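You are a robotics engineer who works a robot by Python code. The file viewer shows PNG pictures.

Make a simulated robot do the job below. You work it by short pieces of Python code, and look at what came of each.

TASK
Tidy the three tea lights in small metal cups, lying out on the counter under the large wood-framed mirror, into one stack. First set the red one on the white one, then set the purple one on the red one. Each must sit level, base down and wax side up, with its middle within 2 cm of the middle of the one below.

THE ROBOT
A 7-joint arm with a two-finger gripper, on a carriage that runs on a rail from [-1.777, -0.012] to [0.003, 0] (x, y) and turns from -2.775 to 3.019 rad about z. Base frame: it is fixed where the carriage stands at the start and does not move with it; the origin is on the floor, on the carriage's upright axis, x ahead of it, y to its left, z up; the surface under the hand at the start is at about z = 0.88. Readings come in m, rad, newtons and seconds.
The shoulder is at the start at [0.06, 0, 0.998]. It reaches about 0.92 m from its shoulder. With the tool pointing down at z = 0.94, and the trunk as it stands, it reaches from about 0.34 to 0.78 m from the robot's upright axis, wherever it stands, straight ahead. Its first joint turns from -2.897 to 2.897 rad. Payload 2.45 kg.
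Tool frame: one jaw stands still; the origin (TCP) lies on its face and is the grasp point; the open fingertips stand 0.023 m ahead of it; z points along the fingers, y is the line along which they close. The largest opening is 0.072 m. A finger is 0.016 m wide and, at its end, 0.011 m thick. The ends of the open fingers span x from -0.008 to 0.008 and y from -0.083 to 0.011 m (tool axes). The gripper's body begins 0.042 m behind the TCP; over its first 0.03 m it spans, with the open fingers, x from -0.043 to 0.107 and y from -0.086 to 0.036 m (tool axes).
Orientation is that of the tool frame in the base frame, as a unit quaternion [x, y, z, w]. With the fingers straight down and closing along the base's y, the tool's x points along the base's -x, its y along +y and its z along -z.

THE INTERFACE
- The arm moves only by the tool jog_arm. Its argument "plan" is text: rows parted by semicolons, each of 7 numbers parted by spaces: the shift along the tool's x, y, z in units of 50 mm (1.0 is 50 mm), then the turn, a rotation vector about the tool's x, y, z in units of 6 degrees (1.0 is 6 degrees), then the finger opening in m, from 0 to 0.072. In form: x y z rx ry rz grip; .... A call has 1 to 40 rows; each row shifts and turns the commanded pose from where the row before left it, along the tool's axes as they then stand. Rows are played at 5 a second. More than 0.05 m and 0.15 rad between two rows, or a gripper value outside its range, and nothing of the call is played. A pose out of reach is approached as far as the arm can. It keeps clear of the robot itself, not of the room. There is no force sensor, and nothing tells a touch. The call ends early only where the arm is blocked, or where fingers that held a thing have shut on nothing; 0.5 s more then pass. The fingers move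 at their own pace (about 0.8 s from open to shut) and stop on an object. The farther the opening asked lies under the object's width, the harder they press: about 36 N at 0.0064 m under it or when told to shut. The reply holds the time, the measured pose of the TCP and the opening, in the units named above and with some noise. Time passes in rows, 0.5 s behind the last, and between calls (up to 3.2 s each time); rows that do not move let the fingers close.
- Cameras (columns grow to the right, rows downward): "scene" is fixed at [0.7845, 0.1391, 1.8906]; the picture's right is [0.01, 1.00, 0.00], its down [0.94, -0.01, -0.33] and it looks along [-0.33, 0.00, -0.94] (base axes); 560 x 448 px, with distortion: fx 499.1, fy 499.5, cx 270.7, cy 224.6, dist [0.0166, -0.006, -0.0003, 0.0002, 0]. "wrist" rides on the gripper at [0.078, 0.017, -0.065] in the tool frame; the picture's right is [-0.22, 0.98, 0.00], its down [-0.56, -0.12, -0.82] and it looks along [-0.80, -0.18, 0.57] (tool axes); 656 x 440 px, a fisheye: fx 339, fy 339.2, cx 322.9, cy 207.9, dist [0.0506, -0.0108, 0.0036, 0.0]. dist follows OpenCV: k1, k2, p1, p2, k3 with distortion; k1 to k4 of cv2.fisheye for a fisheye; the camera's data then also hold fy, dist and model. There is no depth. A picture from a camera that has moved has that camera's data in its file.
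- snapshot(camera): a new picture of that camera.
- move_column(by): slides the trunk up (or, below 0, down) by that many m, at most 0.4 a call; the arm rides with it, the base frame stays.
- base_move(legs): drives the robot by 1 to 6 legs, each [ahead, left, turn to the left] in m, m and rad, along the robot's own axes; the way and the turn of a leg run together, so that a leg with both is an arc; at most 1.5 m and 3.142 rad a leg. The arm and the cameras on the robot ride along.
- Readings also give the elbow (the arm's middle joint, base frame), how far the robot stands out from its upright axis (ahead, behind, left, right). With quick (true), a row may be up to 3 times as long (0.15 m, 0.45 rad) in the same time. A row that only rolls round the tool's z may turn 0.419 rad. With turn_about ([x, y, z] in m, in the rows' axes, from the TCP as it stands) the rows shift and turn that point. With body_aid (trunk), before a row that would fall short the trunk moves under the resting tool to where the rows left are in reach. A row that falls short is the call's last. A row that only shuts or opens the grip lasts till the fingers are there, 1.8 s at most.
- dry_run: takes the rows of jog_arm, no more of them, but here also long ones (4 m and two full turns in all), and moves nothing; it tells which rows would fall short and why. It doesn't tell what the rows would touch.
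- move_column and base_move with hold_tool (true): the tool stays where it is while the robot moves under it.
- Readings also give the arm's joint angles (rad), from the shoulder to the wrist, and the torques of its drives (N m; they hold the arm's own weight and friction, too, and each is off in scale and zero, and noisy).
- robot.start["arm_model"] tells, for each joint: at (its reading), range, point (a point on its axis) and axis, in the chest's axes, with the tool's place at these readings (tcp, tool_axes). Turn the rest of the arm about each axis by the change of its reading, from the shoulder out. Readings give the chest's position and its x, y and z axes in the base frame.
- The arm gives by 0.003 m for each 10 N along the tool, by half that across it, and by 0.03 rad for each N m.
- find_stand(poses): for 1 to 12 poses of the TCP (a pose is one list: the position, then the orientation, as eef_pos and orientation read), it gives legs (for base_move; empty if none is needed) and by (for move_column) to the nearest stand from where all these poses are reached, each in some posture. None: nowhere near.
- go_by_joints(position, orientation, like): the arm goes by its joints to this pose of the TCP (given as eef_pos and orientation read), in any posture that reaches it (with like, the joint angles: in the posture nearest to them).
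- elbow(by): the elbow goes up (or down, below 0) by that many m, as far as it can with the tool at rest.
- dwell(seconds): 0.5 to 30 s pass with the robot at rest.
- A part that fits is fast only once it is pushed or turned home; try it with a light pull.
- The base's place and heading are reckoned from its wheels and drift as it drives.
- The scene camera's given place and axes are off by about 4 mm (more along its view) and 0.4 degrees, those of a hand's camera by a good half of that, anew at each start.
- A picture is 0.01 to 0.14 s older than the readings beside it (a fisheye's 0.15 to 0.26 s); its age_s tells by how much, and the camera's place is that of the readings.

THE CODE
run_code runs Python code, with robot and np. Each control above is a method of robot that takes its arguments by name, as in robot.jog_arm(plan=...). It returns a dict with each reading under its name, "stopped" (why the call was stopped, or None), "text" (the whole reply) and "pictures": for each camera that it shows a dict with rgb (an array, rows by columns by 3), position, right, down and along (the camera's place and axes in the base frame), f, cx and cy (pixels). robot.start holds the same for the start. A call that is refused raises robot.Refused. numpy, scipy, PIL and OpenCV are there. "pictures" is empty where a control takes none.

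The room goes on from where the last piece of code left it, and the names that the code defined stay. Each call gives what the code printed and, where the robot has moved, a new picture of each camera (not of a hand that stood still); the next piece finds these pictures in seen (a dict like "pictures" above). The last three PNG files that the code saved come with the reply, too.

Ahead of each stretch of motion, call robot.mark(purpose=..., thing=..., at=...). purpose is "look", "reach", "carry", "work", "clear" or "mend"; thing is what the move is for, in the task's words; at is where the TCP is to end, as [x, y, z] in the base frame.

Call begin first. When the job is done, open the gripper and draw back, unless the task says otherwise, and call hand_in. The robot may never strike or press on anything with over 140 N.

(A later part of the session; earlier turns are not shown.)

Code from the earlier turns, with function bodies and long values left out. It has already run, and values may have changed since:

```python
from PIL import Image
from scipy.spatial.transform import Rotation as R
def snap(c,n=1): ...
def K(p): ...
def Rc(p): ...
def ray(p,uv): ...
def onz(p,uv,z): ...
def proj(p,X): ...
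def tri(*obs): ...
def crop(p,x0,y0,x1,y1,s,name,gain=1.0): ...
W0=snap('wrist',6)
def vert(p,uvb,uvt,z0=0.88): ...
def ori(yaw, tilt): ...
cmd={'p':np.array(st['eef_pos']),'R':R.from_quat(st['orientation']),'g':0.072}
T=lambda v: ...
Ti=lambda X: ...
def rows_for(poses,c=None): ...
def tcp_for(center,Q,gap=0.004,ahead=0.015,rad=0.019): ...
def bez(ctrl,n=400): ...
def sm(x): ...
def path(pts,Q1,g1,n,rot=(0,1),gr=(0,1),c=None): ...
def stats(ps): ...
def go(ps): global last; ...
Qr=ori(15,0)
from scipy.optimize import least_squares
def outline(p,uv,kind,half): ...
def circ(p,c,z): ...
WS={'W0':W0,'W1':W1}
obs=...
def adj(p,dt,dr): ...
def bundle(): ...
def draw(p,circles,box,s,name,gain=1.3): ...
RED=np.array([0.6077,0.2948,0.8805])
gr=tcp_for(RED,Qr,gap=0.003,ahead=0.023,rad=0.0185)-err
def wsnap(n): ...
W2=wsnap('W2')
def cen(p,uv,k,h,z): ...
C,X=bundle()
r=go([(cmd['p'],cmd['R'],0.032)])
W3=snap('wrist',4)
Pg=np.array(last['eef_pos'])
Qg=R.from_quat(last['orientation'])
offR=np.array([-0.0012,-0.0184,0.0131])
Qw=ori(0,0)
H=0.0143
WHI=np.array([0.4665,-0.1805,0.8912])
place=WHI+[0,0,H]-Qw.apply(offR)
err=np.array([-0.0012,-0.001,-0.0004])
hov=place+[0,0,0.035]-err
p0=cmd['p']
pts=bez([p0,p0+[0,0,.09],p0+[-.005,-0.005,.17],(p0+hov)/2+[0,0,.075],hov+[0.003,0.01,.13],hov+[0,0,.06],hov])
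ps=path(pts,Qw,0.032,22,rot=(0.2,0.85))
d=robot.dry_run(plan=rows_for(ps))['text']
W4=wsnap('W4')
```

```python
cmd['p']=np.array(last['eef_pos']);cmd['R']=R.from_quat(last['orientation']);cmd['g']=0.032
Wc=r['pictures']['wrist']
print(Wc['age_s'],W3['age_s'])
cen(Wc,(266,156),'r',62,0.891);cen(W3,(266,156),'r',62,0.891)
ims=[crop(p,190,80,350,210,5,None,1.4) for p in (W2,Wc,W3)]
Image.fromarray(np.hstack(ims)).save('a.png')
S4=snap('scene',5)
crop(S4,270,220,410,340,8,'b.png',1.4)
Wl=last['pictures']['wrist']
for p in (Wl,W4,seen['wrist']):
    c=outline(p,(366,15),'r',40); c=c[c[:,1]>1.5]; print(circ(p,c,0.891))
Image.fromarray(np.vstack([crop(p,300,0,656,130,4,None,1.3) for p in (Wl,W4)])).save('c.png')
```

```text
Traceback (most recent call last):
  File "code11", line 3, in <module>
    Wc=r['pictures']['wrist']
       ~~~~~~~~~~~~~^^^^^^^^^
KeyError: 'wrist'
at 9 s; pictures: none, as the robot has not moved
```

```python
ims=[crop(p,190,80,350,210,6,None,1.4) for p in (W2,W3)]
Image.fromarray(np.hstack(ims)).save('a.png')
S4=snap('scene',5)
crop(S4,270,220,410,340,8,'b.png',1.4)
W4b=snap('wrist',4)
for p in (W4,W4b):
    c=outline(p,(366,15),'r',40); c=c[c[:,1]>1.5]; print(circ(p,c,0.891))
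Image.fromarray(np.vstack([crop(p,300,0,656,130,4,None,1.3) for p in (W4,W4b)])).save('c.png')
# full pose of the wax disc in tool axes, before and after closing
def disc(p,c,X0,rad=0.0175):
    D=np.array([ray(p,u) for u in c]);o=np.array(p['position'])
    def f(v):
        n=np.array([v[3],v[4],1]);t=((v[:3]-o)@n)/(D@n);P=o+D*t[:,None]
        return np.linalg.norm(P-v[:3],axis=1)-rad
    s=least_squares(f,[*X0,0,0],loss='soft_l1',f_scale=0.0003,x_scale=[.001]*3+[.05]*2);return s.x,np.std(s.fun)
for p in (W2,W3):
    v,e=disc(p,outline(p,(266,156),'r',62),[.608,.294,.891]);print(Qg.inv().apply(v[:3]-Pg).round(4),np.degrees(v[3:]).round(1),e)
```

```text
(array([0.57305158, 0.24959792, 0.01748056]), np.float64(9.949096073624765e-05))
(array([0.57305796, 0.24961513, 0.01748211]), np.float64(0.00010031267066698852))
[-0.0009 -0.0211  0.0138] [-0.7 -0.4] 0.00015074408919248772
[-0.0014 -0.0199  0.0134] [-0.1 -2. ] 0.00018654519017098398
at 9 s; pictures: a.png, b.png, c.png
```

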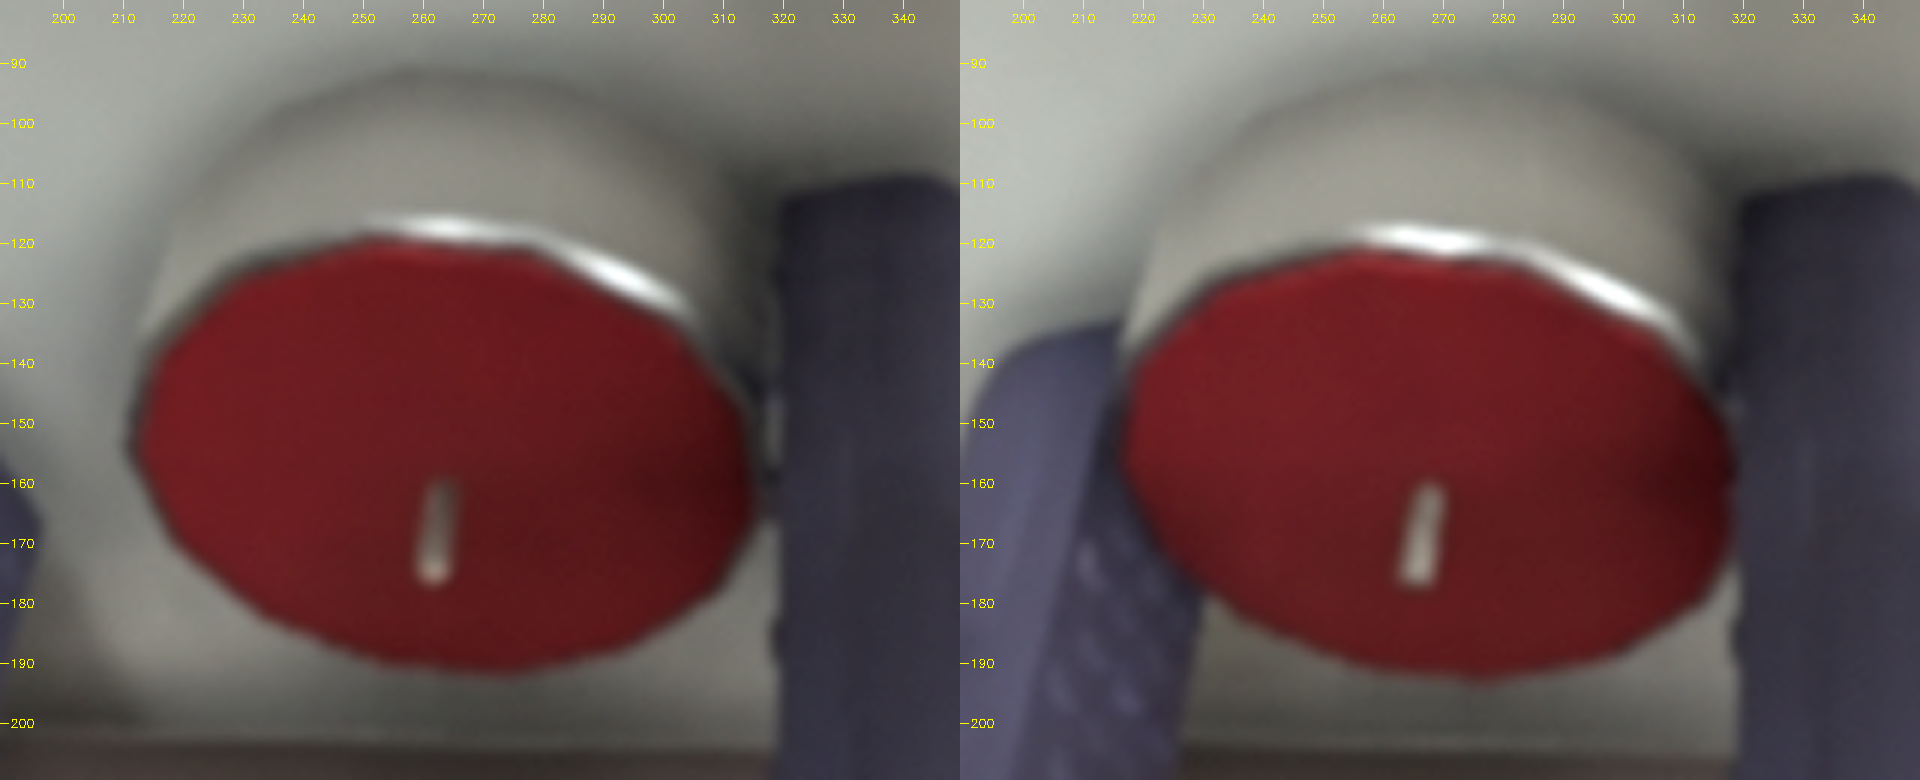

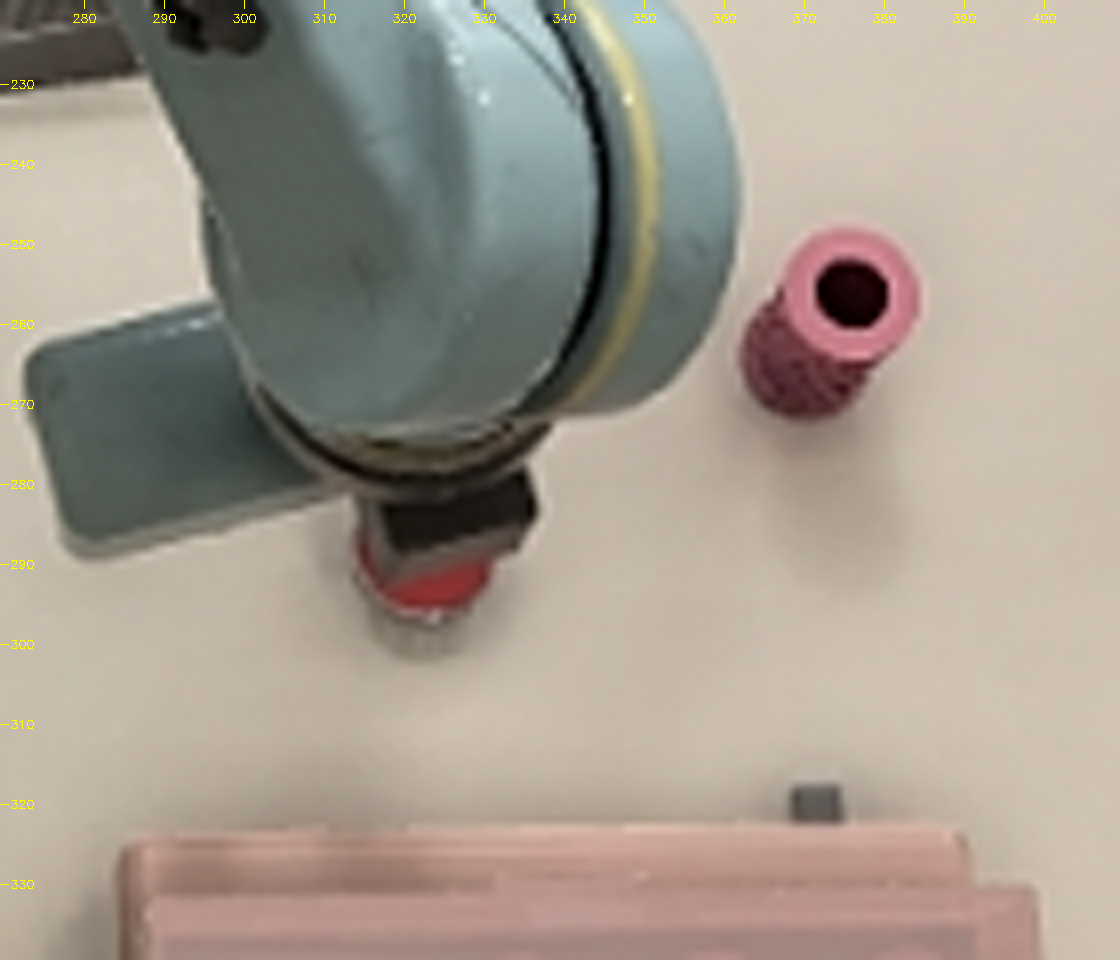

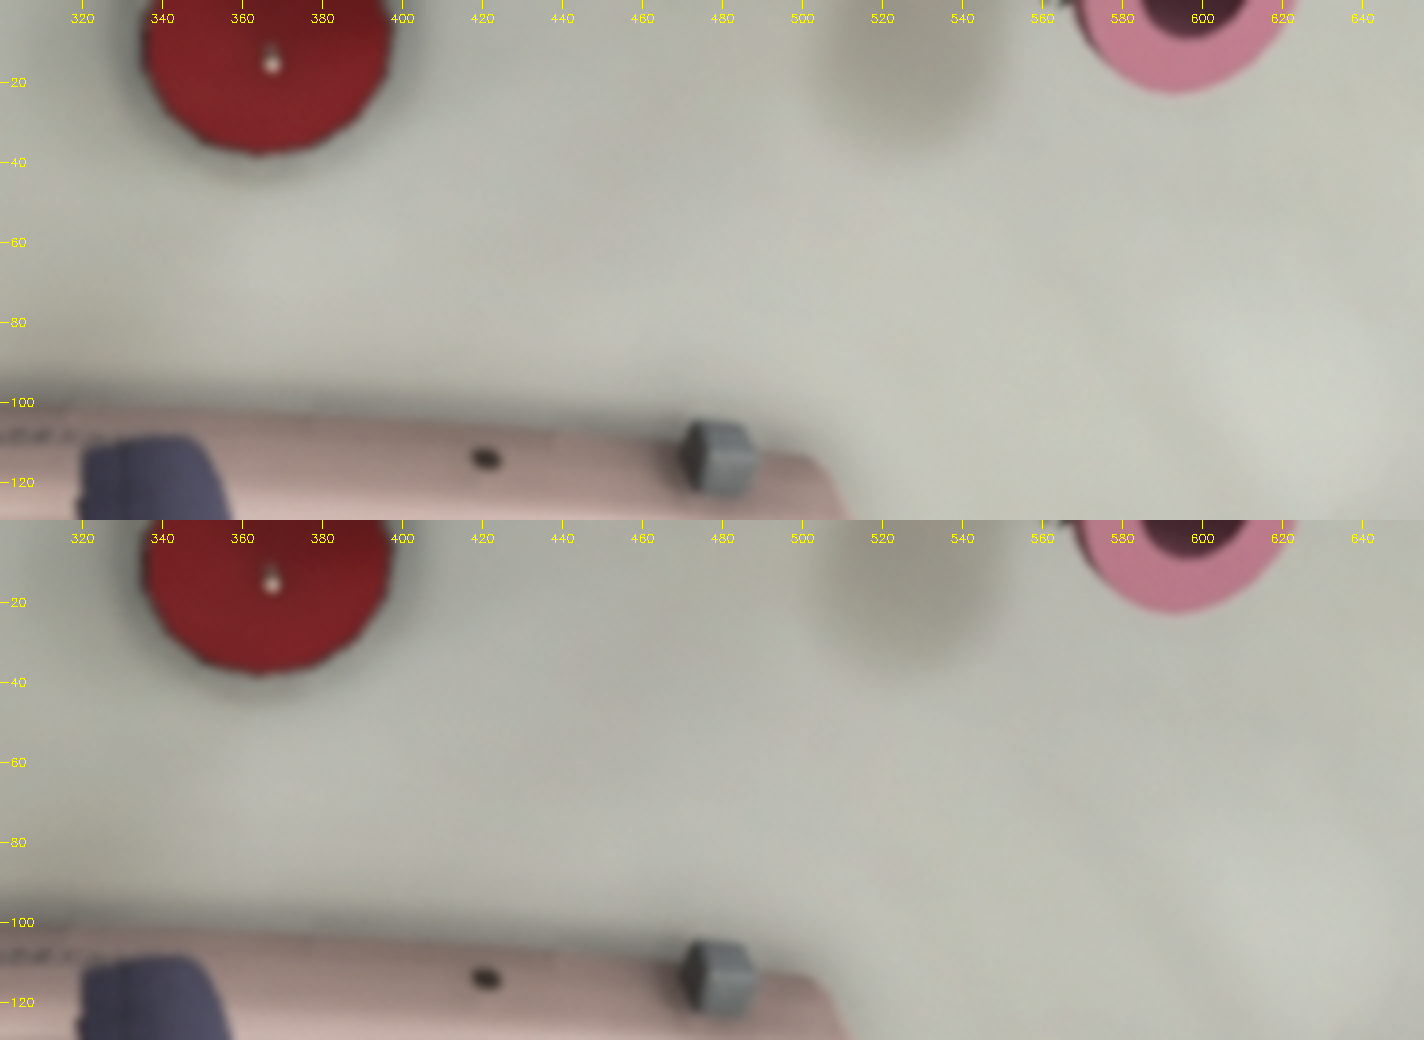

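```python
obs['led']['W4']=(421,114.1)
obs['pur']['W4']=cen(W4,(532,186),'p',22,0.891)
C,X=bundle()
print('rollers',vert(C['S'],(322.4,264.8),(325.6,257),0.877),vert(C['S'],(370,264.2),(376,256.3),0.877))
c=outline(W4,(366,15),'r',40); c=c[c[:,1]>1.5]; v,_=circ(C['W4'],c,X['red'][2]);print(v)
# finer orientation from the camera axes
Rct=W0['tcp'][1].inv()*R.from_matrix(Rc(W0))
Qr=ori(0,0)
gr=tcp_for([v[0],v[1],0.8795],Qr,gap=0.004,ahead=0.023,rad=0.0185)
p0=cmd['p']
pts=bez([p0,[gr[0],gr[1]-0.005,p0[2]-0.01],gr+[0,0,0.08],gr+[0,0,0.05],gr])
ps=path(pts,Qr,0.054,11,rot=(0,0.65))
print(np.array([p[0] for p in ps]).round(4),stats(ps))
robot.mark(purpose='mend',thing='red tea light',at=gr.round(4).tolist())
go(ps)
W5=wsnap('W5')
def held(p,k,uv=(266,156),h=62):
    P,Q=np.array(last['eef_pos']),R.from_quat(last['orientation'])
    v,e=disc(p,outline(p,uv,k,h),P+Q.apply([0,-.019,.012]));print('wax centre',v[:3].round(4),'tool',Q.inv().apply(v[:3]-P).round(4),'tilt',np.degrees(v[3:]).round(1),round(e,5));return v
held(W5,'r',(258,158),66)
crop(W5,120,50,400,260,5,'a.png',1.3)
```

```text
circ [0.7273 0.4427 0.0169] 0.00029
cost 4.204277550136458 [ 0.33  0.08  0.48  0.47 -0.64 -0.1  -0.18  0.1   0.36  0.03  0.09 -0.05]
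red [0.608  0.2943 0.8908] [0.0013 0.0007 0.0015]
pur [0.7269 0.4435 0.8904] [0.0018 0.0011 0.0016]
whi [ 0.4665 -0.1807  0.8902] [0.0011 0.0013 0.0028]
led [0.6466 0.2995 0.8932] [0.0017 0.0007 0.0016]
btn [ 0.6951 -0.205   0.9705] [0.0016 0.0015 0.0022]
NL [0.6724 0.1746 0.9789] [0.0014 0.0012 0.0019]
FL [0.7785 0.1752 0.9798] [0.0016 0.0013 0.0023]
pol [ 0.4563 -0.2664  0.9457] [0.0013 0.0019 0.0028]
sw [0.6362 0.3442 0.898 ] [0.0017 0.0009 0.0019]
n0 [ 0.5255 -0.2043  0.8973] [0.0014 0.0015 0.0029]
n1 [ 0.5254 -0.1666  0.8966] [0.0014 0.0014 0.0028]
n2 [ 0.5252 -0.1285  0.897 ] [0.0014 0.0012 0.0027]
rollers (array([0.5221, 0.2534, 0.877 ]), np.float64(0.938), np.float64(0.09)) (array([0.5215, 0.3534, 0.877 ]), np.float64(0.939), np.float64(0.04))
[0.57295457 0.25018275 0.01743533]
[[0.5745 0.2283 1.0181]
 [0.5742 0.2368 1.0153]
 [0.5737 0.2486 1.0092]
 [0.5733 0.2602 0.9978]
 [0.5731 0.2678 0.9813]
 [0.573  0.2712 0.9626]
 [0.573  0.2723 0.9444]
 [0.573  0.2726 0.9279]
 [0.573  0.2727 0.9146]
 [0.573  0.2727 0.9057]
 [0.573  0.2727 0.9025]] (11, np.float64(0.0189), 0.074)
(11, np.float64(0.0189), 0.074)
time_s: 11.4
eef_pos: [0.5731, 0.2741, 0.9031]
orientation: [-0.001, 1.0, -0.001, -0.001]
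opening: 0.0537
joint angles: [-0.349, 0.778, 0.229, 1.501, -0.487, 1.037, 0.365]
joint torques: [1.34, -21.97, -0.33, -6.23, -0.29, -0.28, -0.05]
elbow: [0.3493, 0.115, 1.2602]
joints allow a turn about the tool's z of: [4.538, -3.665]
trunk travel left (down, up): [-0.481, 0.109]
robot x, y, heading: [0.0017, -0.0009, 0.002]
stands out: [0.631, 1.988, 0.335, 0.218]
chest position: [-0.0003, 0.0004, 0.9975]
chest axes: [[1.0, 0.0001, 0.0003], [-0.0001, 1.0, 0.0], [-0.0003, 0.0, 1.0]]
stopped None pos err [0.0001 0.0014 0.0006] rot err deg [-0.11  0.11  0.11]
wax centre [0.5873 0.2458 0.8789] tool [-0.0142 -0.0283  0.0242] tilt [-9.8  3. ] 0.00111
at 11 s; pictures: scene, wrist, a.png
```

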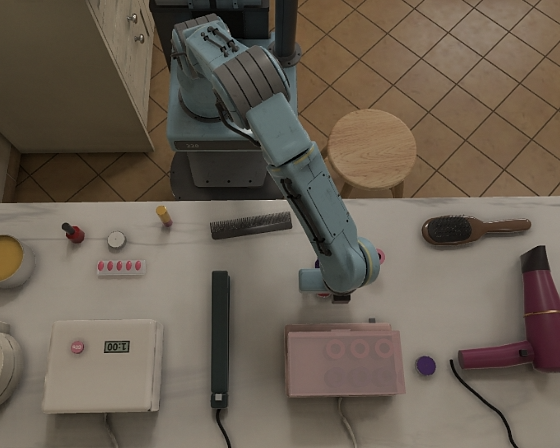

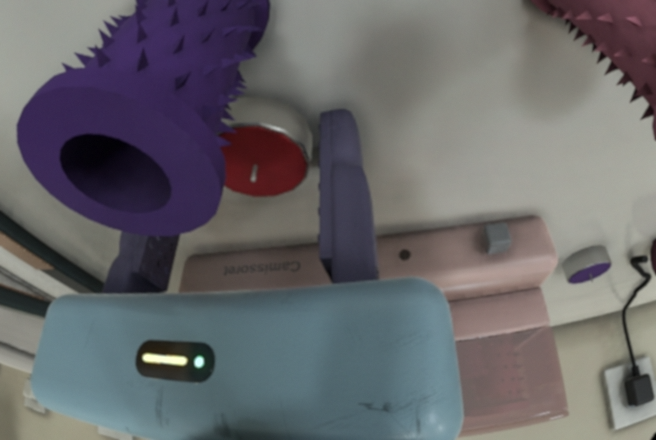

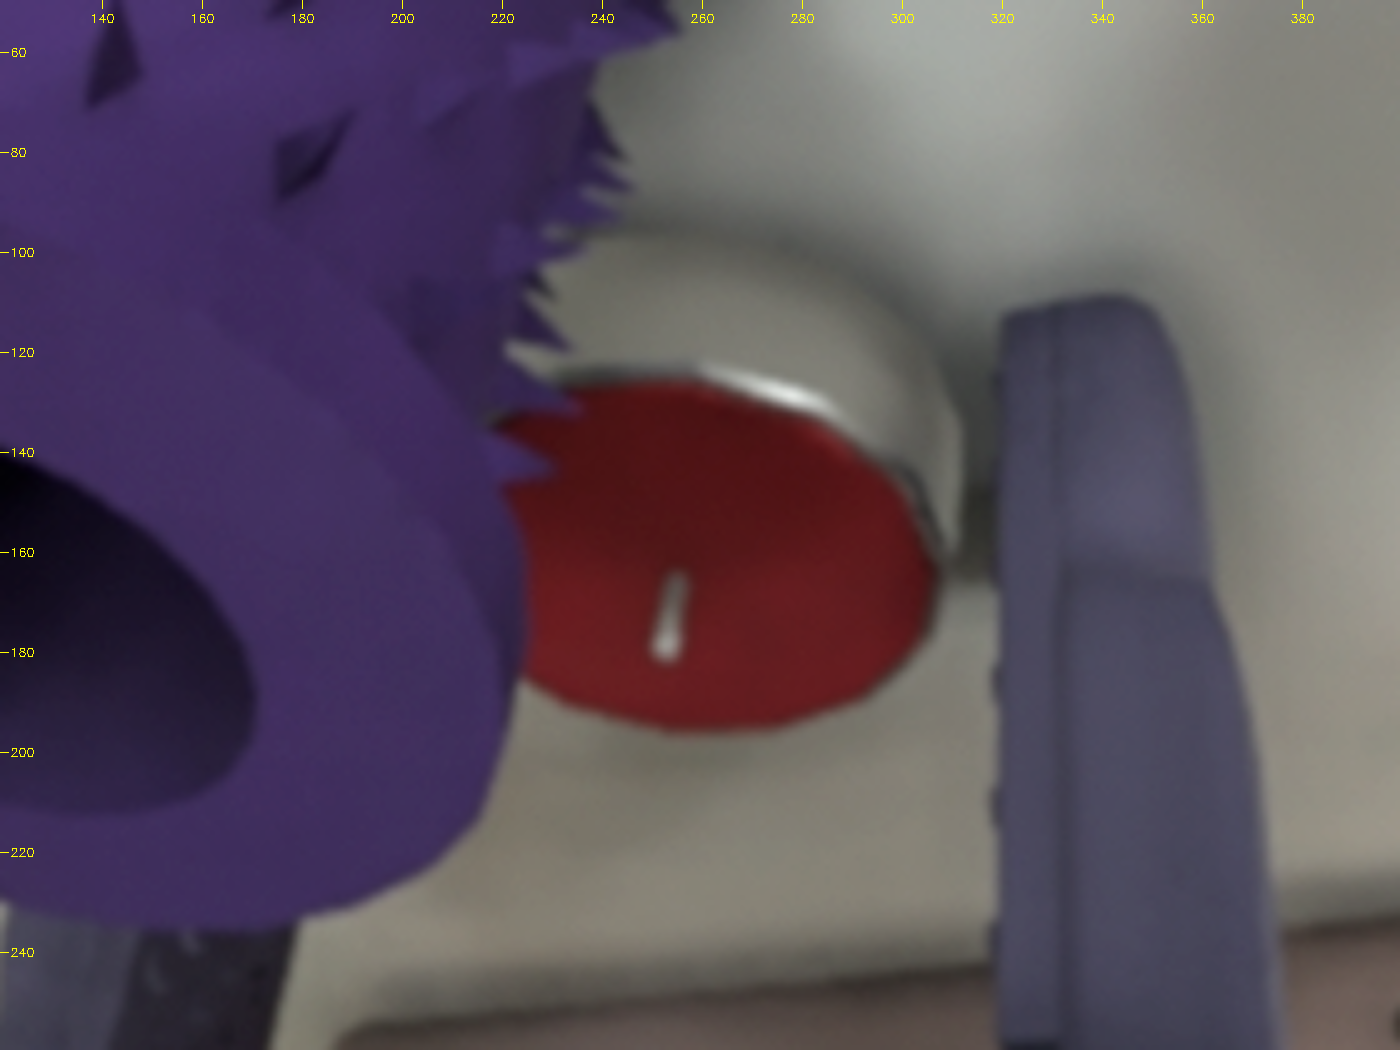

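```python
def held(p,k,uv=(266,156),h=62,xmin=0):
    P,Q=np.array(last['eef_pos']),R.from_quat(last['orientation'])
    c=outline(p,uv,k,h);c=c[c[:,0]>xmin]
    v,e=disc(p,c,P+Q.apply([0,-.019,.012]));print('wax centre',v[:3].round(4),'tool',Q.inv().apply(v[:3]-P).round(4),'tilt',np.degrees(v[3:]).round(1),round(e,5));return v
held(W5,'r',(258,158),66,238)
cr=onz(W5,(255.2,165),0.8908);print(cr,cr-last['eef_pos'])
d=np.array([np.clip(cr[0]-last['eef_pos'][0],-.002,.002),-0.0042,-0.002]);print(d)
p0=cmd['p'].copy()
robot.mark(purpose='mend',thing='red tea light',at=(np.array(last['eef_pos'])+d).round(4).tolist())
go([(p0+d*0.7,Qr,0.054),(p0+d,Qr,0.046),(p0+d,Qr,0.0342)])
W6=snap('wrist',4)
held(W6,'r',(266,160),66,255)
crop(W6,120,50,400,260,5,'a.png',1.3)
```

```text
wax centre [0.5761 0.2495 0.8898] tool [-0.003  -0.0246  0.0133] tilt [-1.3  0.4] 0.00016
[0.57521662 0.24983897 0.8908    ] [ 0.00211662 -0.02426103 -0.0123    ]
[ 0.002  -0.0042 -0.002 ]
(3, np.float64(0.0035), 0.0)
time_s: 12.5
eef_pos: [0.5751, 0.2697, 0.9034]
orientation: [-0.001, 1.0, 0.0, -0.001]
opening: 0.0363
joint angles: [-0.34, 0.777, 0.23, 1.504, -0.485, 1.033, 0.358]
joint torques: [1.84, -20.46, -0.54, -4.89, -0.32, -0.6, -0.07]
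elbow: [0.353, 0.1129, 1.2611]
joints allow a turn about the tool's z of: [4.538, -3.665]
trunk travel left (down, up): [-0.481, 0.109]
robot x, y, heading: [0.0018, -0.0009, 0.002]
stands out: [0.632, 1.988, 0.33, 0.218]
chest position: [-0.0004, 0.0003, 0.9974]
chest axes: [[1.0, 0.0, 0.0006], [0.0, 1.0, 0.0001], [-0.0006, -0.0001, 1.0]]
stopped None pos err [0.0001 0.0012 0.0029] rot err deg [0.   0.11 0.11]
wax centre [0.5774 0.2498 0.8896] tool [-0.0023 -0.0199  0.0138] tilt [-1.3 -0.7] 0.00019
at 12 s; pictures: scene, wrist, a.png
```

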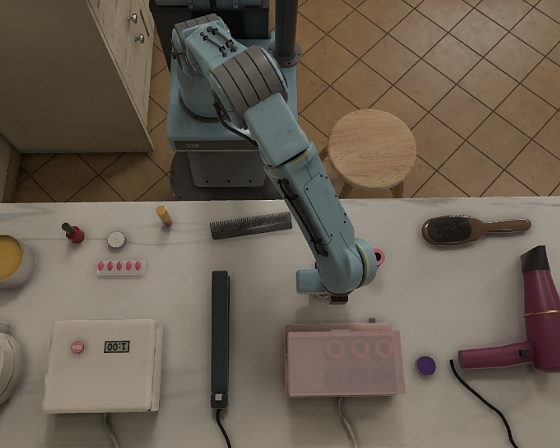

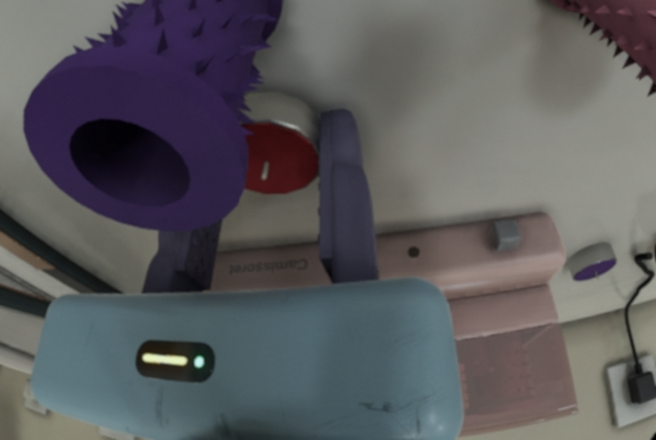

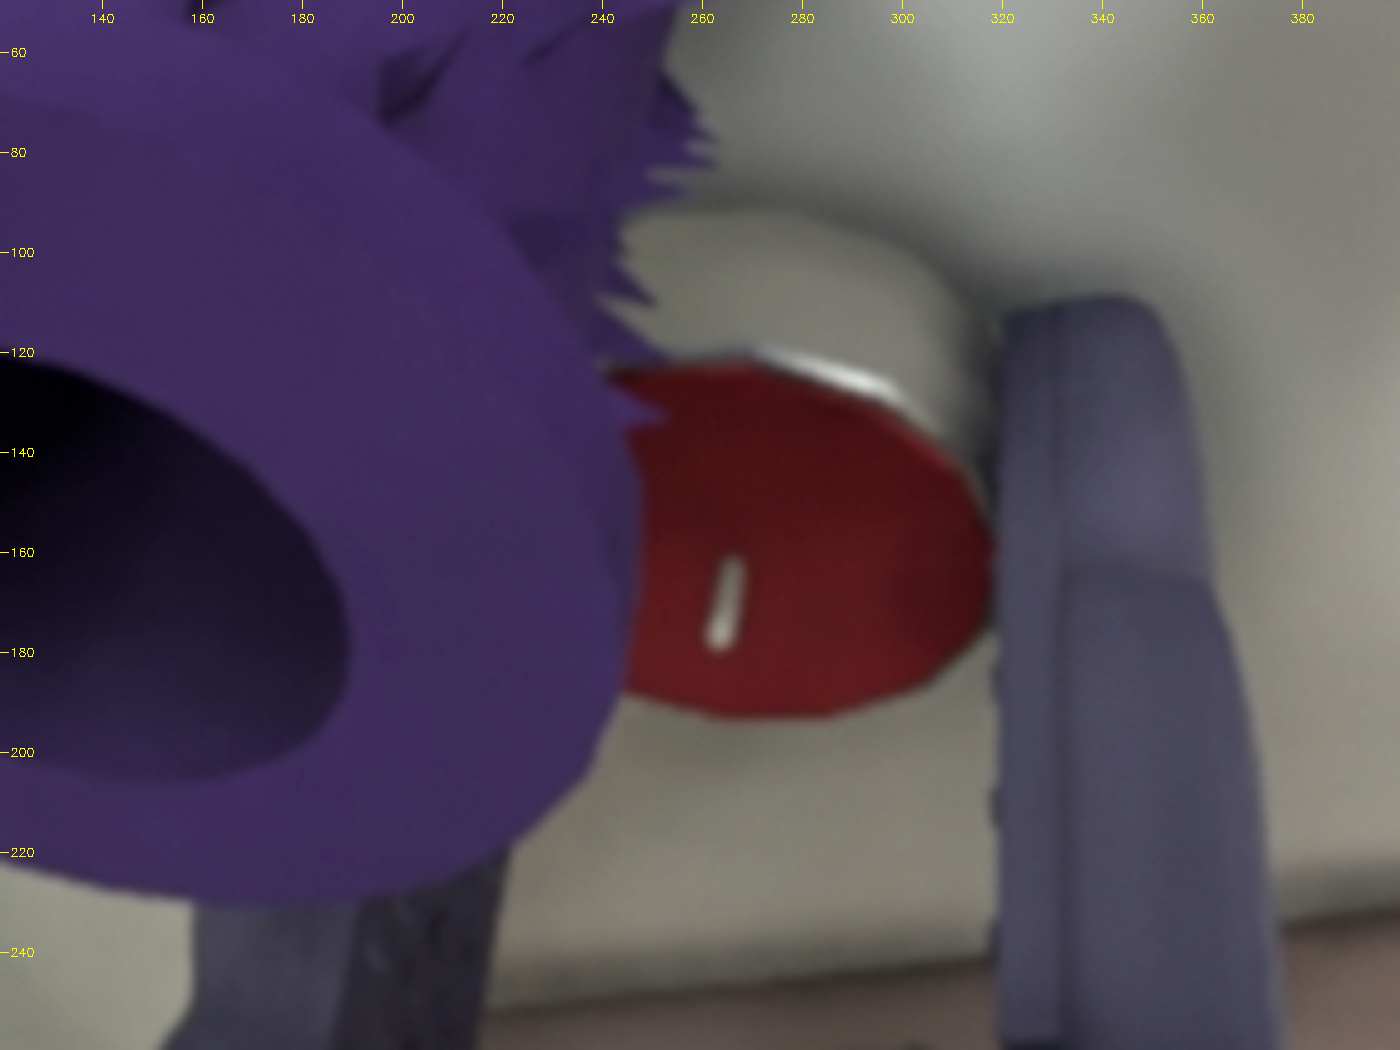

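```python
ZG=0.9033
p0=cmd['p'].copy()
robot.mark(purpose='carry',thing='red tea light',at=[0.4665,-0.162,0.918])
go(path(bez([p0,p0+[0,0,0.028]]),Qr,0.0342,5))
W7=snap('wrist',4)
held(W7,'r',(266,160),66,255)
ims=[crop(p,190,80,350,210,6,None,1.4) for p in (W6,W7)]
Image.fromarray(np.hstack(ims)).save('a.png')
```

```text
(5, np.float64(0.0083), 0.0)
time_s: 13.8
eef_pos: [0.5756, 0.2697, 0.9289]
orientation: [-0.002, 1.0, 0.0, 0.0]
opening: 0.0363
joint angles: [-0.339, 0.742, 0.232, 1.485, -0.49, 1.096, 0.328]
joint torques: [0.9, -24.2, 0.75, -6.96, -0.03, 0.06, -0.08]
elbow: [0.3449, 0.1084, 1.2715]
joints allow a turn about the tool's z of: [4.538, -3.665]
trunk travel left (down, up): [-0.481, 0.109]
robot x, y, heading: [0.0018, -0.0009, 0.002]
stands out: [0.632, 1.988, 0.33, 0.218]
chest position: [0.0, 0.0004, 0.9974]
chest axes: [[1.0, 0.0, 0.0001], [0.0, 1.0, 0.0], [-0.0001, 0.0, 1.0]]
stopped None pos err [0.0006 0.0012 0.0004] rot err deg [0.   0.   0.23]
wax centre [0.5778 0.2487 0.9138] tool [-0.0021 -0.021   0.0151] tilt [-2.3 -0.8] 0.00017
at 14 s; pictures: scene, wrist, a.png
```

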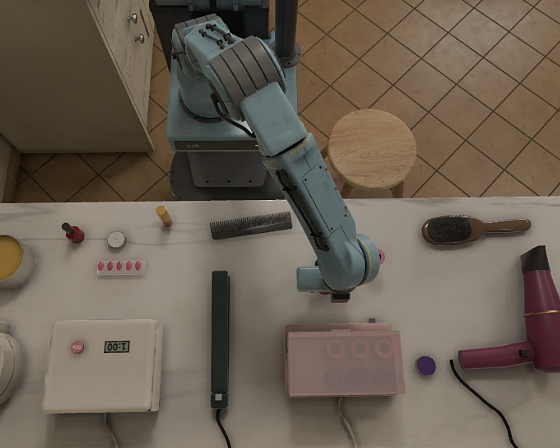

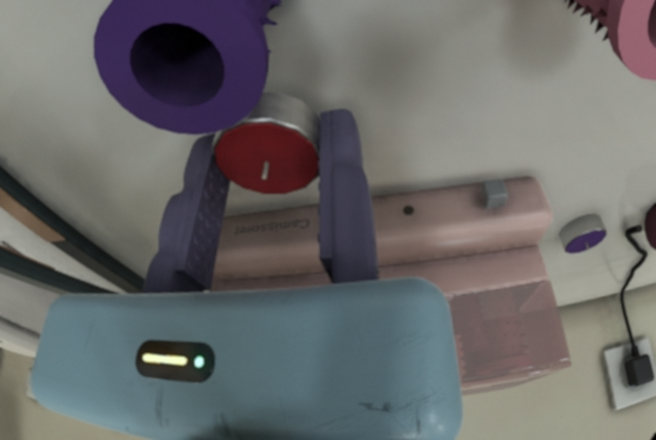

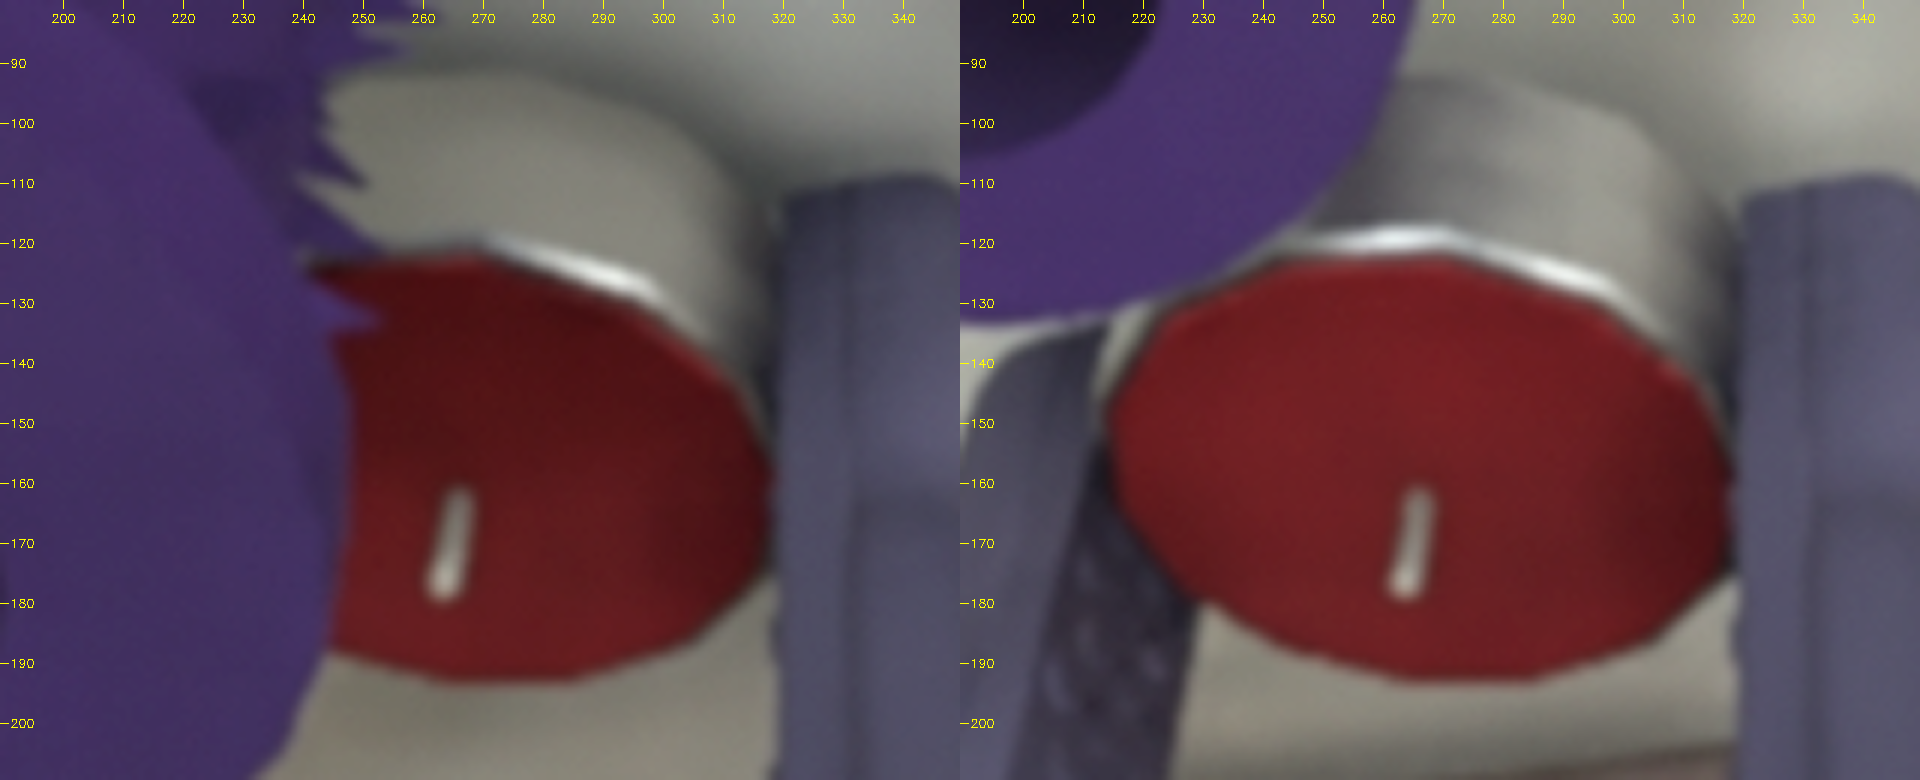

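```python
v=held(W7,'r',(266,160),62,0)
offR=np.array([-0.0015,-0.0199,0.0134])
place=np.array([0.4665-0.0015,-0.1807+0.0199,ZG+H])
err=np.array([0.0005,0.001,0.0004])
hov=place+[0,0,0.035]-err
p0=cmd['p']
pts=bez([p0,p0+[0,0,.06],p0+[0,-0.03,.095],(p0+hov)/2+[0.01,0,.055],hov+[0.01,0.03,.075],hov+[0,0,.04],hov])
ps=path(pts,Qw,0.0342,24)
print(np.array([p[0] for p in ps]).round(3),stats(ps))
d=robot.dry_run(plan=rows_for(ps))['text'];print(d)
assert 'every row' in d
robot.mark(purpose='carry',thing='red tea light',at=place.round(4).tolist())
go(ps)
W8=wsnap('W8')
held(W8,'r',(266,160),62,0)
draw(W8,[(WHI,.0185,(0,255,0))],(160,20,400,220),6,'a.png')
```

```text
wax centre [0.5743 0.2496 0.9171] tool [ 0.0013 -0.02    0.0118] tilt [-0.2 -1.5] 0.00017
[[ 0.575  0.268  0.931]
 [ 0.575  0.268  0.938]
 [ 0.575  0.266  0.95 ]
 [ 0.574  0.259  0.964]
 [ 0.571  0.246  0.977]
 [ 0.567  0.226  0.987]
 [ 0.562  0.203  0.994]
 [ 0.556  0.177  0.999]
 [ 0.549  0.149  1.002]
 [ 0.542  0.12   1.004]
 [ 0.535  0.089  1.006]
 [ 0.527  0.059  1.007]
 [ 0.519  0.028  1.007]
 [ 0.511 -0.002  1.007]
 [ 0.503 -0.031  1.006]
 [ 0.495 -0.058  1.004]
 [ 0.487 -0.084  1.001]
 [ 0.481 -0.108  0.997]
 [ 0.475 -0.129  0.991]
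 [ 0.47  -0.145  0.983]
 [ 0.466 -0.156  0.973]
 [ 0.465 -0.161  0.962]
 [ 0.465 -0.162  0.955]
 [ 0.464 -0.162  0.952]] (24, np.float64(0.0315), 0.0)
every row is in reach
(24, np.float64(0.0315), 0.0)
time_s: 19.0
eef_pos: [0.4667, -0.1605, 0.9548]
orientation: [-0.002, 1.0, 0.0, 0.0]
opening: 0.0363
joint angles: [0.497, 0.408, 0.15, 2.021, -0.309, 0.836, -0.515]
joint torques: [0.48, -17.24, -0.31, -6.1, -0.05, -0.06, -0.05]
elbow: [0.2331, -0.0883, 1.356]
joints allow a turn about the tool's z of: [5.934, -3.142]
trunk travel left (down, up): [-0.481, 0.109]
robot x, y, heading: [0.0018, -0.0009, 0.002]
stands out: [0.527, 1.988, 0.227, 0.24]
chest position: [0.0001, 0.0003, 0.997]
chest axes: [[1.0, 0.0, -0.0001], [0.0, 1.0, 0.0001], [0.0001, -0.0001, 1.0]]
stopped None pos err [0.0022 0.0013 0.0026] rot err deg [0.   0.   0.23]
wax centre [ 0.4668 -0.1822  0.9417] tool [-0.     -0.0217  0.0131] tilt [-0.8 -1.4] 0.00051
at 19 s; pictures: scene, wrist, a.png
```

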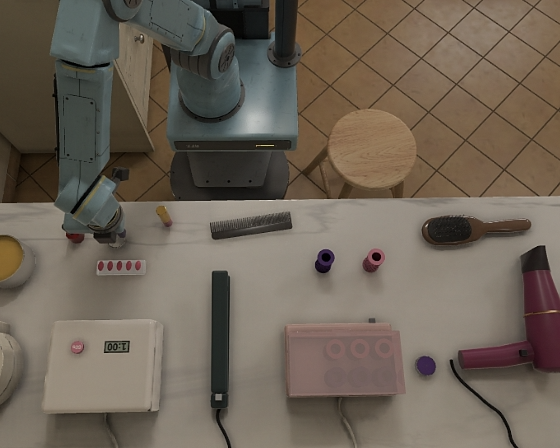

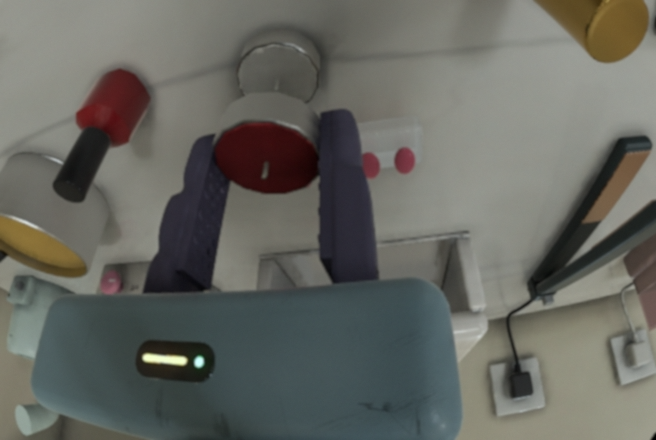

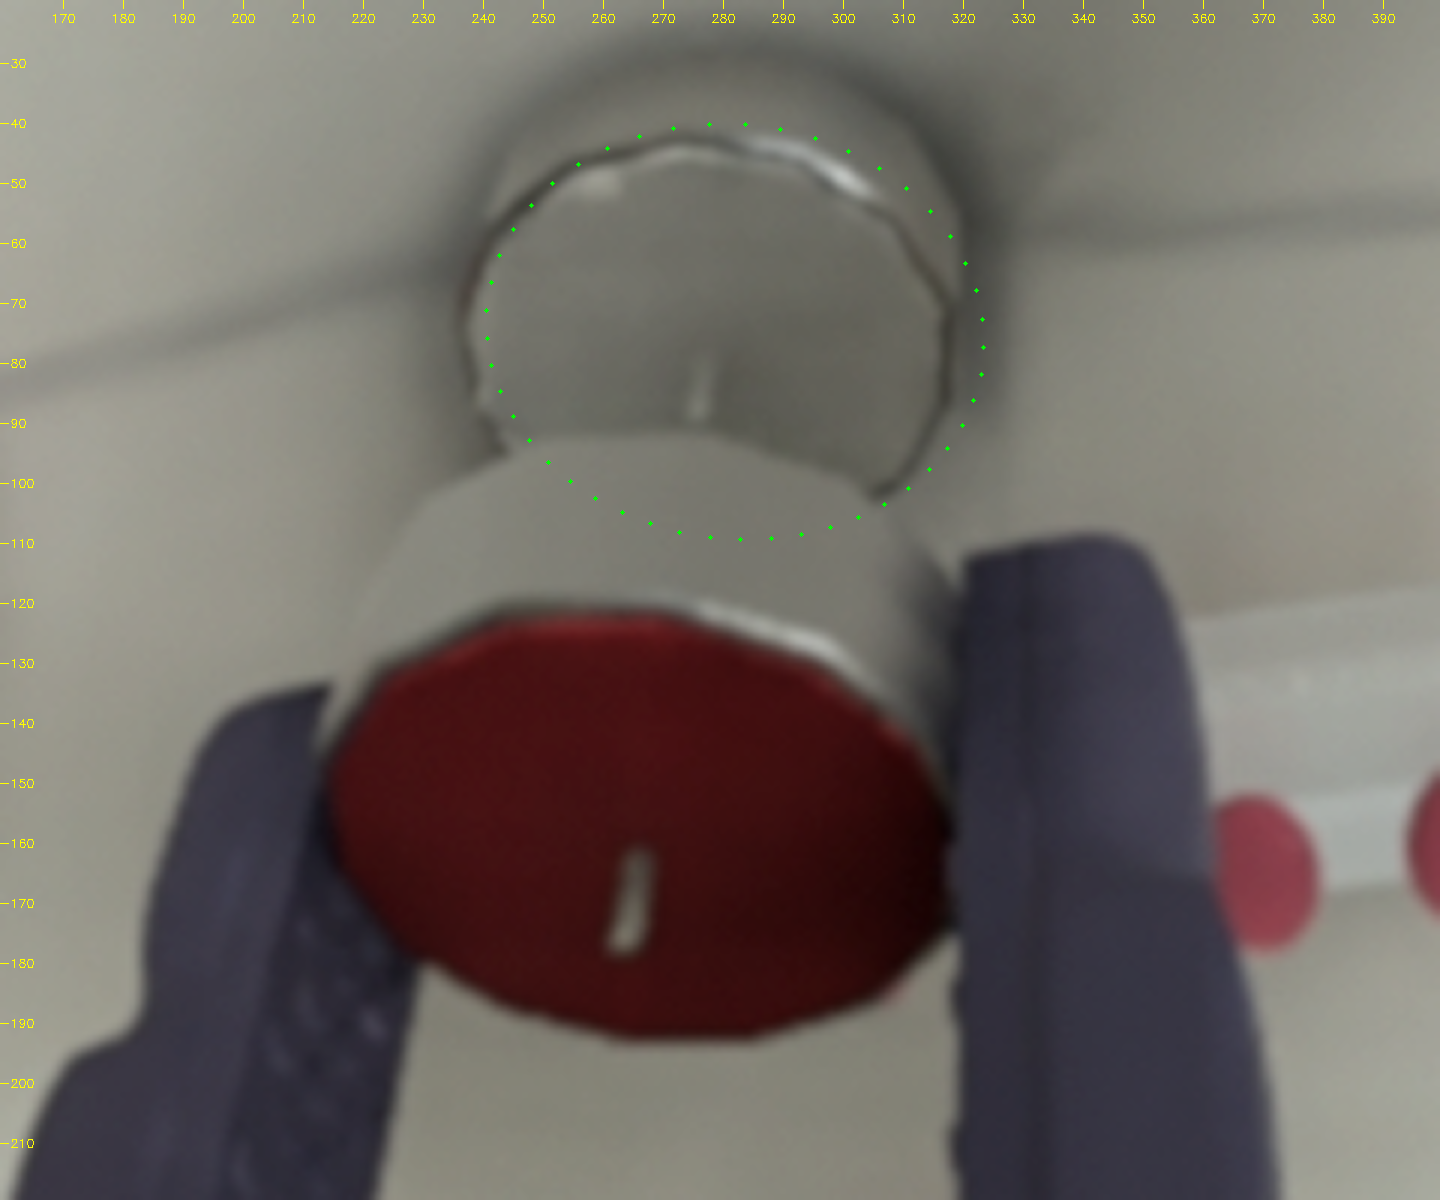

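```python
Pm=np.array(last['eef_pos'])
cw=onz(W8,(276.7,79),0.8912); cr=onz(W8,(266,162.5),Pm[2]-0.0122)
print(cw,cr,tri((W0,(243.3,14)),(W8,(276.7,79))),tri((C['S'],(115.7,239)),(W8,(276.7,79))))
rim=onz(W8,(268,120.5),cr[2]); zs=np.linspace(0.008,0.022,141)
Hm=zs[np.argmin([abs(proj(W8,rim-[0,0,z])[0,1]-91.5) for z in zs])];print('height',Hm)
d=np.r_[(cw-cr)[:2],ZG+0.0147-Pm[2]];print(d)
assert np.linalg.norm(d[:2])<0.006
p0=cmd['p'].copy()
robot.mark(purpose='carry',thing='red tea light',at=(Pm+d).round(4).tolist())
go(path(bez([p0,p0+d*[1,1,.4],p0+d]),Qw,0.0342,6))
W9=snap('wrist',4)
held(W9,'r',(266,160),62,0)
ims=[crop(p,190,50,350,210,6,None,1.6) for p in (W8,W9)]
Image.fromarray(np.hstack(ims)).save('a.png')
```

```text
[ 0.46685976 -0.18300013  0.8912    ] [ 0.46687231 -0.18180489  0.9426    ] (array([ 0.4667, -0.1818,  0.8909]), [array([-1.2,  0.6]), array([ 2.5, -1.3])]) (array([ 0.4667, -0.1817,  0.891 ]), [array([-0.6, -0. ]), array([ 2.7, -1.1])])
height 0.015
[-1.25462697e-05 -1.19524054e-03 -3.68000000e-02]
(6, np.float64(0.0089), 0.0)
time_s: 20.4
eef_pos: [0.4654, -0.163, 0.9175]
orientation: [-0.002, 1.0, 0.0, 0.0]
opening: 0.0363
joint angles: [0.489, 0.475, 0.136, 2.058, -0.293, 0.716, -0.468]
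joint torques: [-0.04, -18.3, -0.48, -4.97, -0.03, -0.17, -0.03]
elbow: [0.255, -0.0997, 1.3401]
joints allow a turn about the tool's z of: [5.934, -3.142]
trunk travel left (down, up): [-0.481, 0.109]
robot x, y, heading: [0.0018, -0.0009, 0.002]
stands out: [0.525, 1.988, 0.227, 0.241]
chest position: [0.0001, 0.0004, 0.997]
chest axes: [[1.0, 0.0, 0.0], [0.0, 1.0, 0.0], [0.0, 0.0, 1.0]]
stopped None pos err [ 0.0009 -0.      0.0021] rot err deg [0.   0.   0.23]
wax centre [ 0.4659 -0.1833  0.9037] tool [-0.0004 -0.0203  0.0138] tilt [-0.9 -0.9] 0.00052
at 20 s; pictures: scene, wrist, a.png
```

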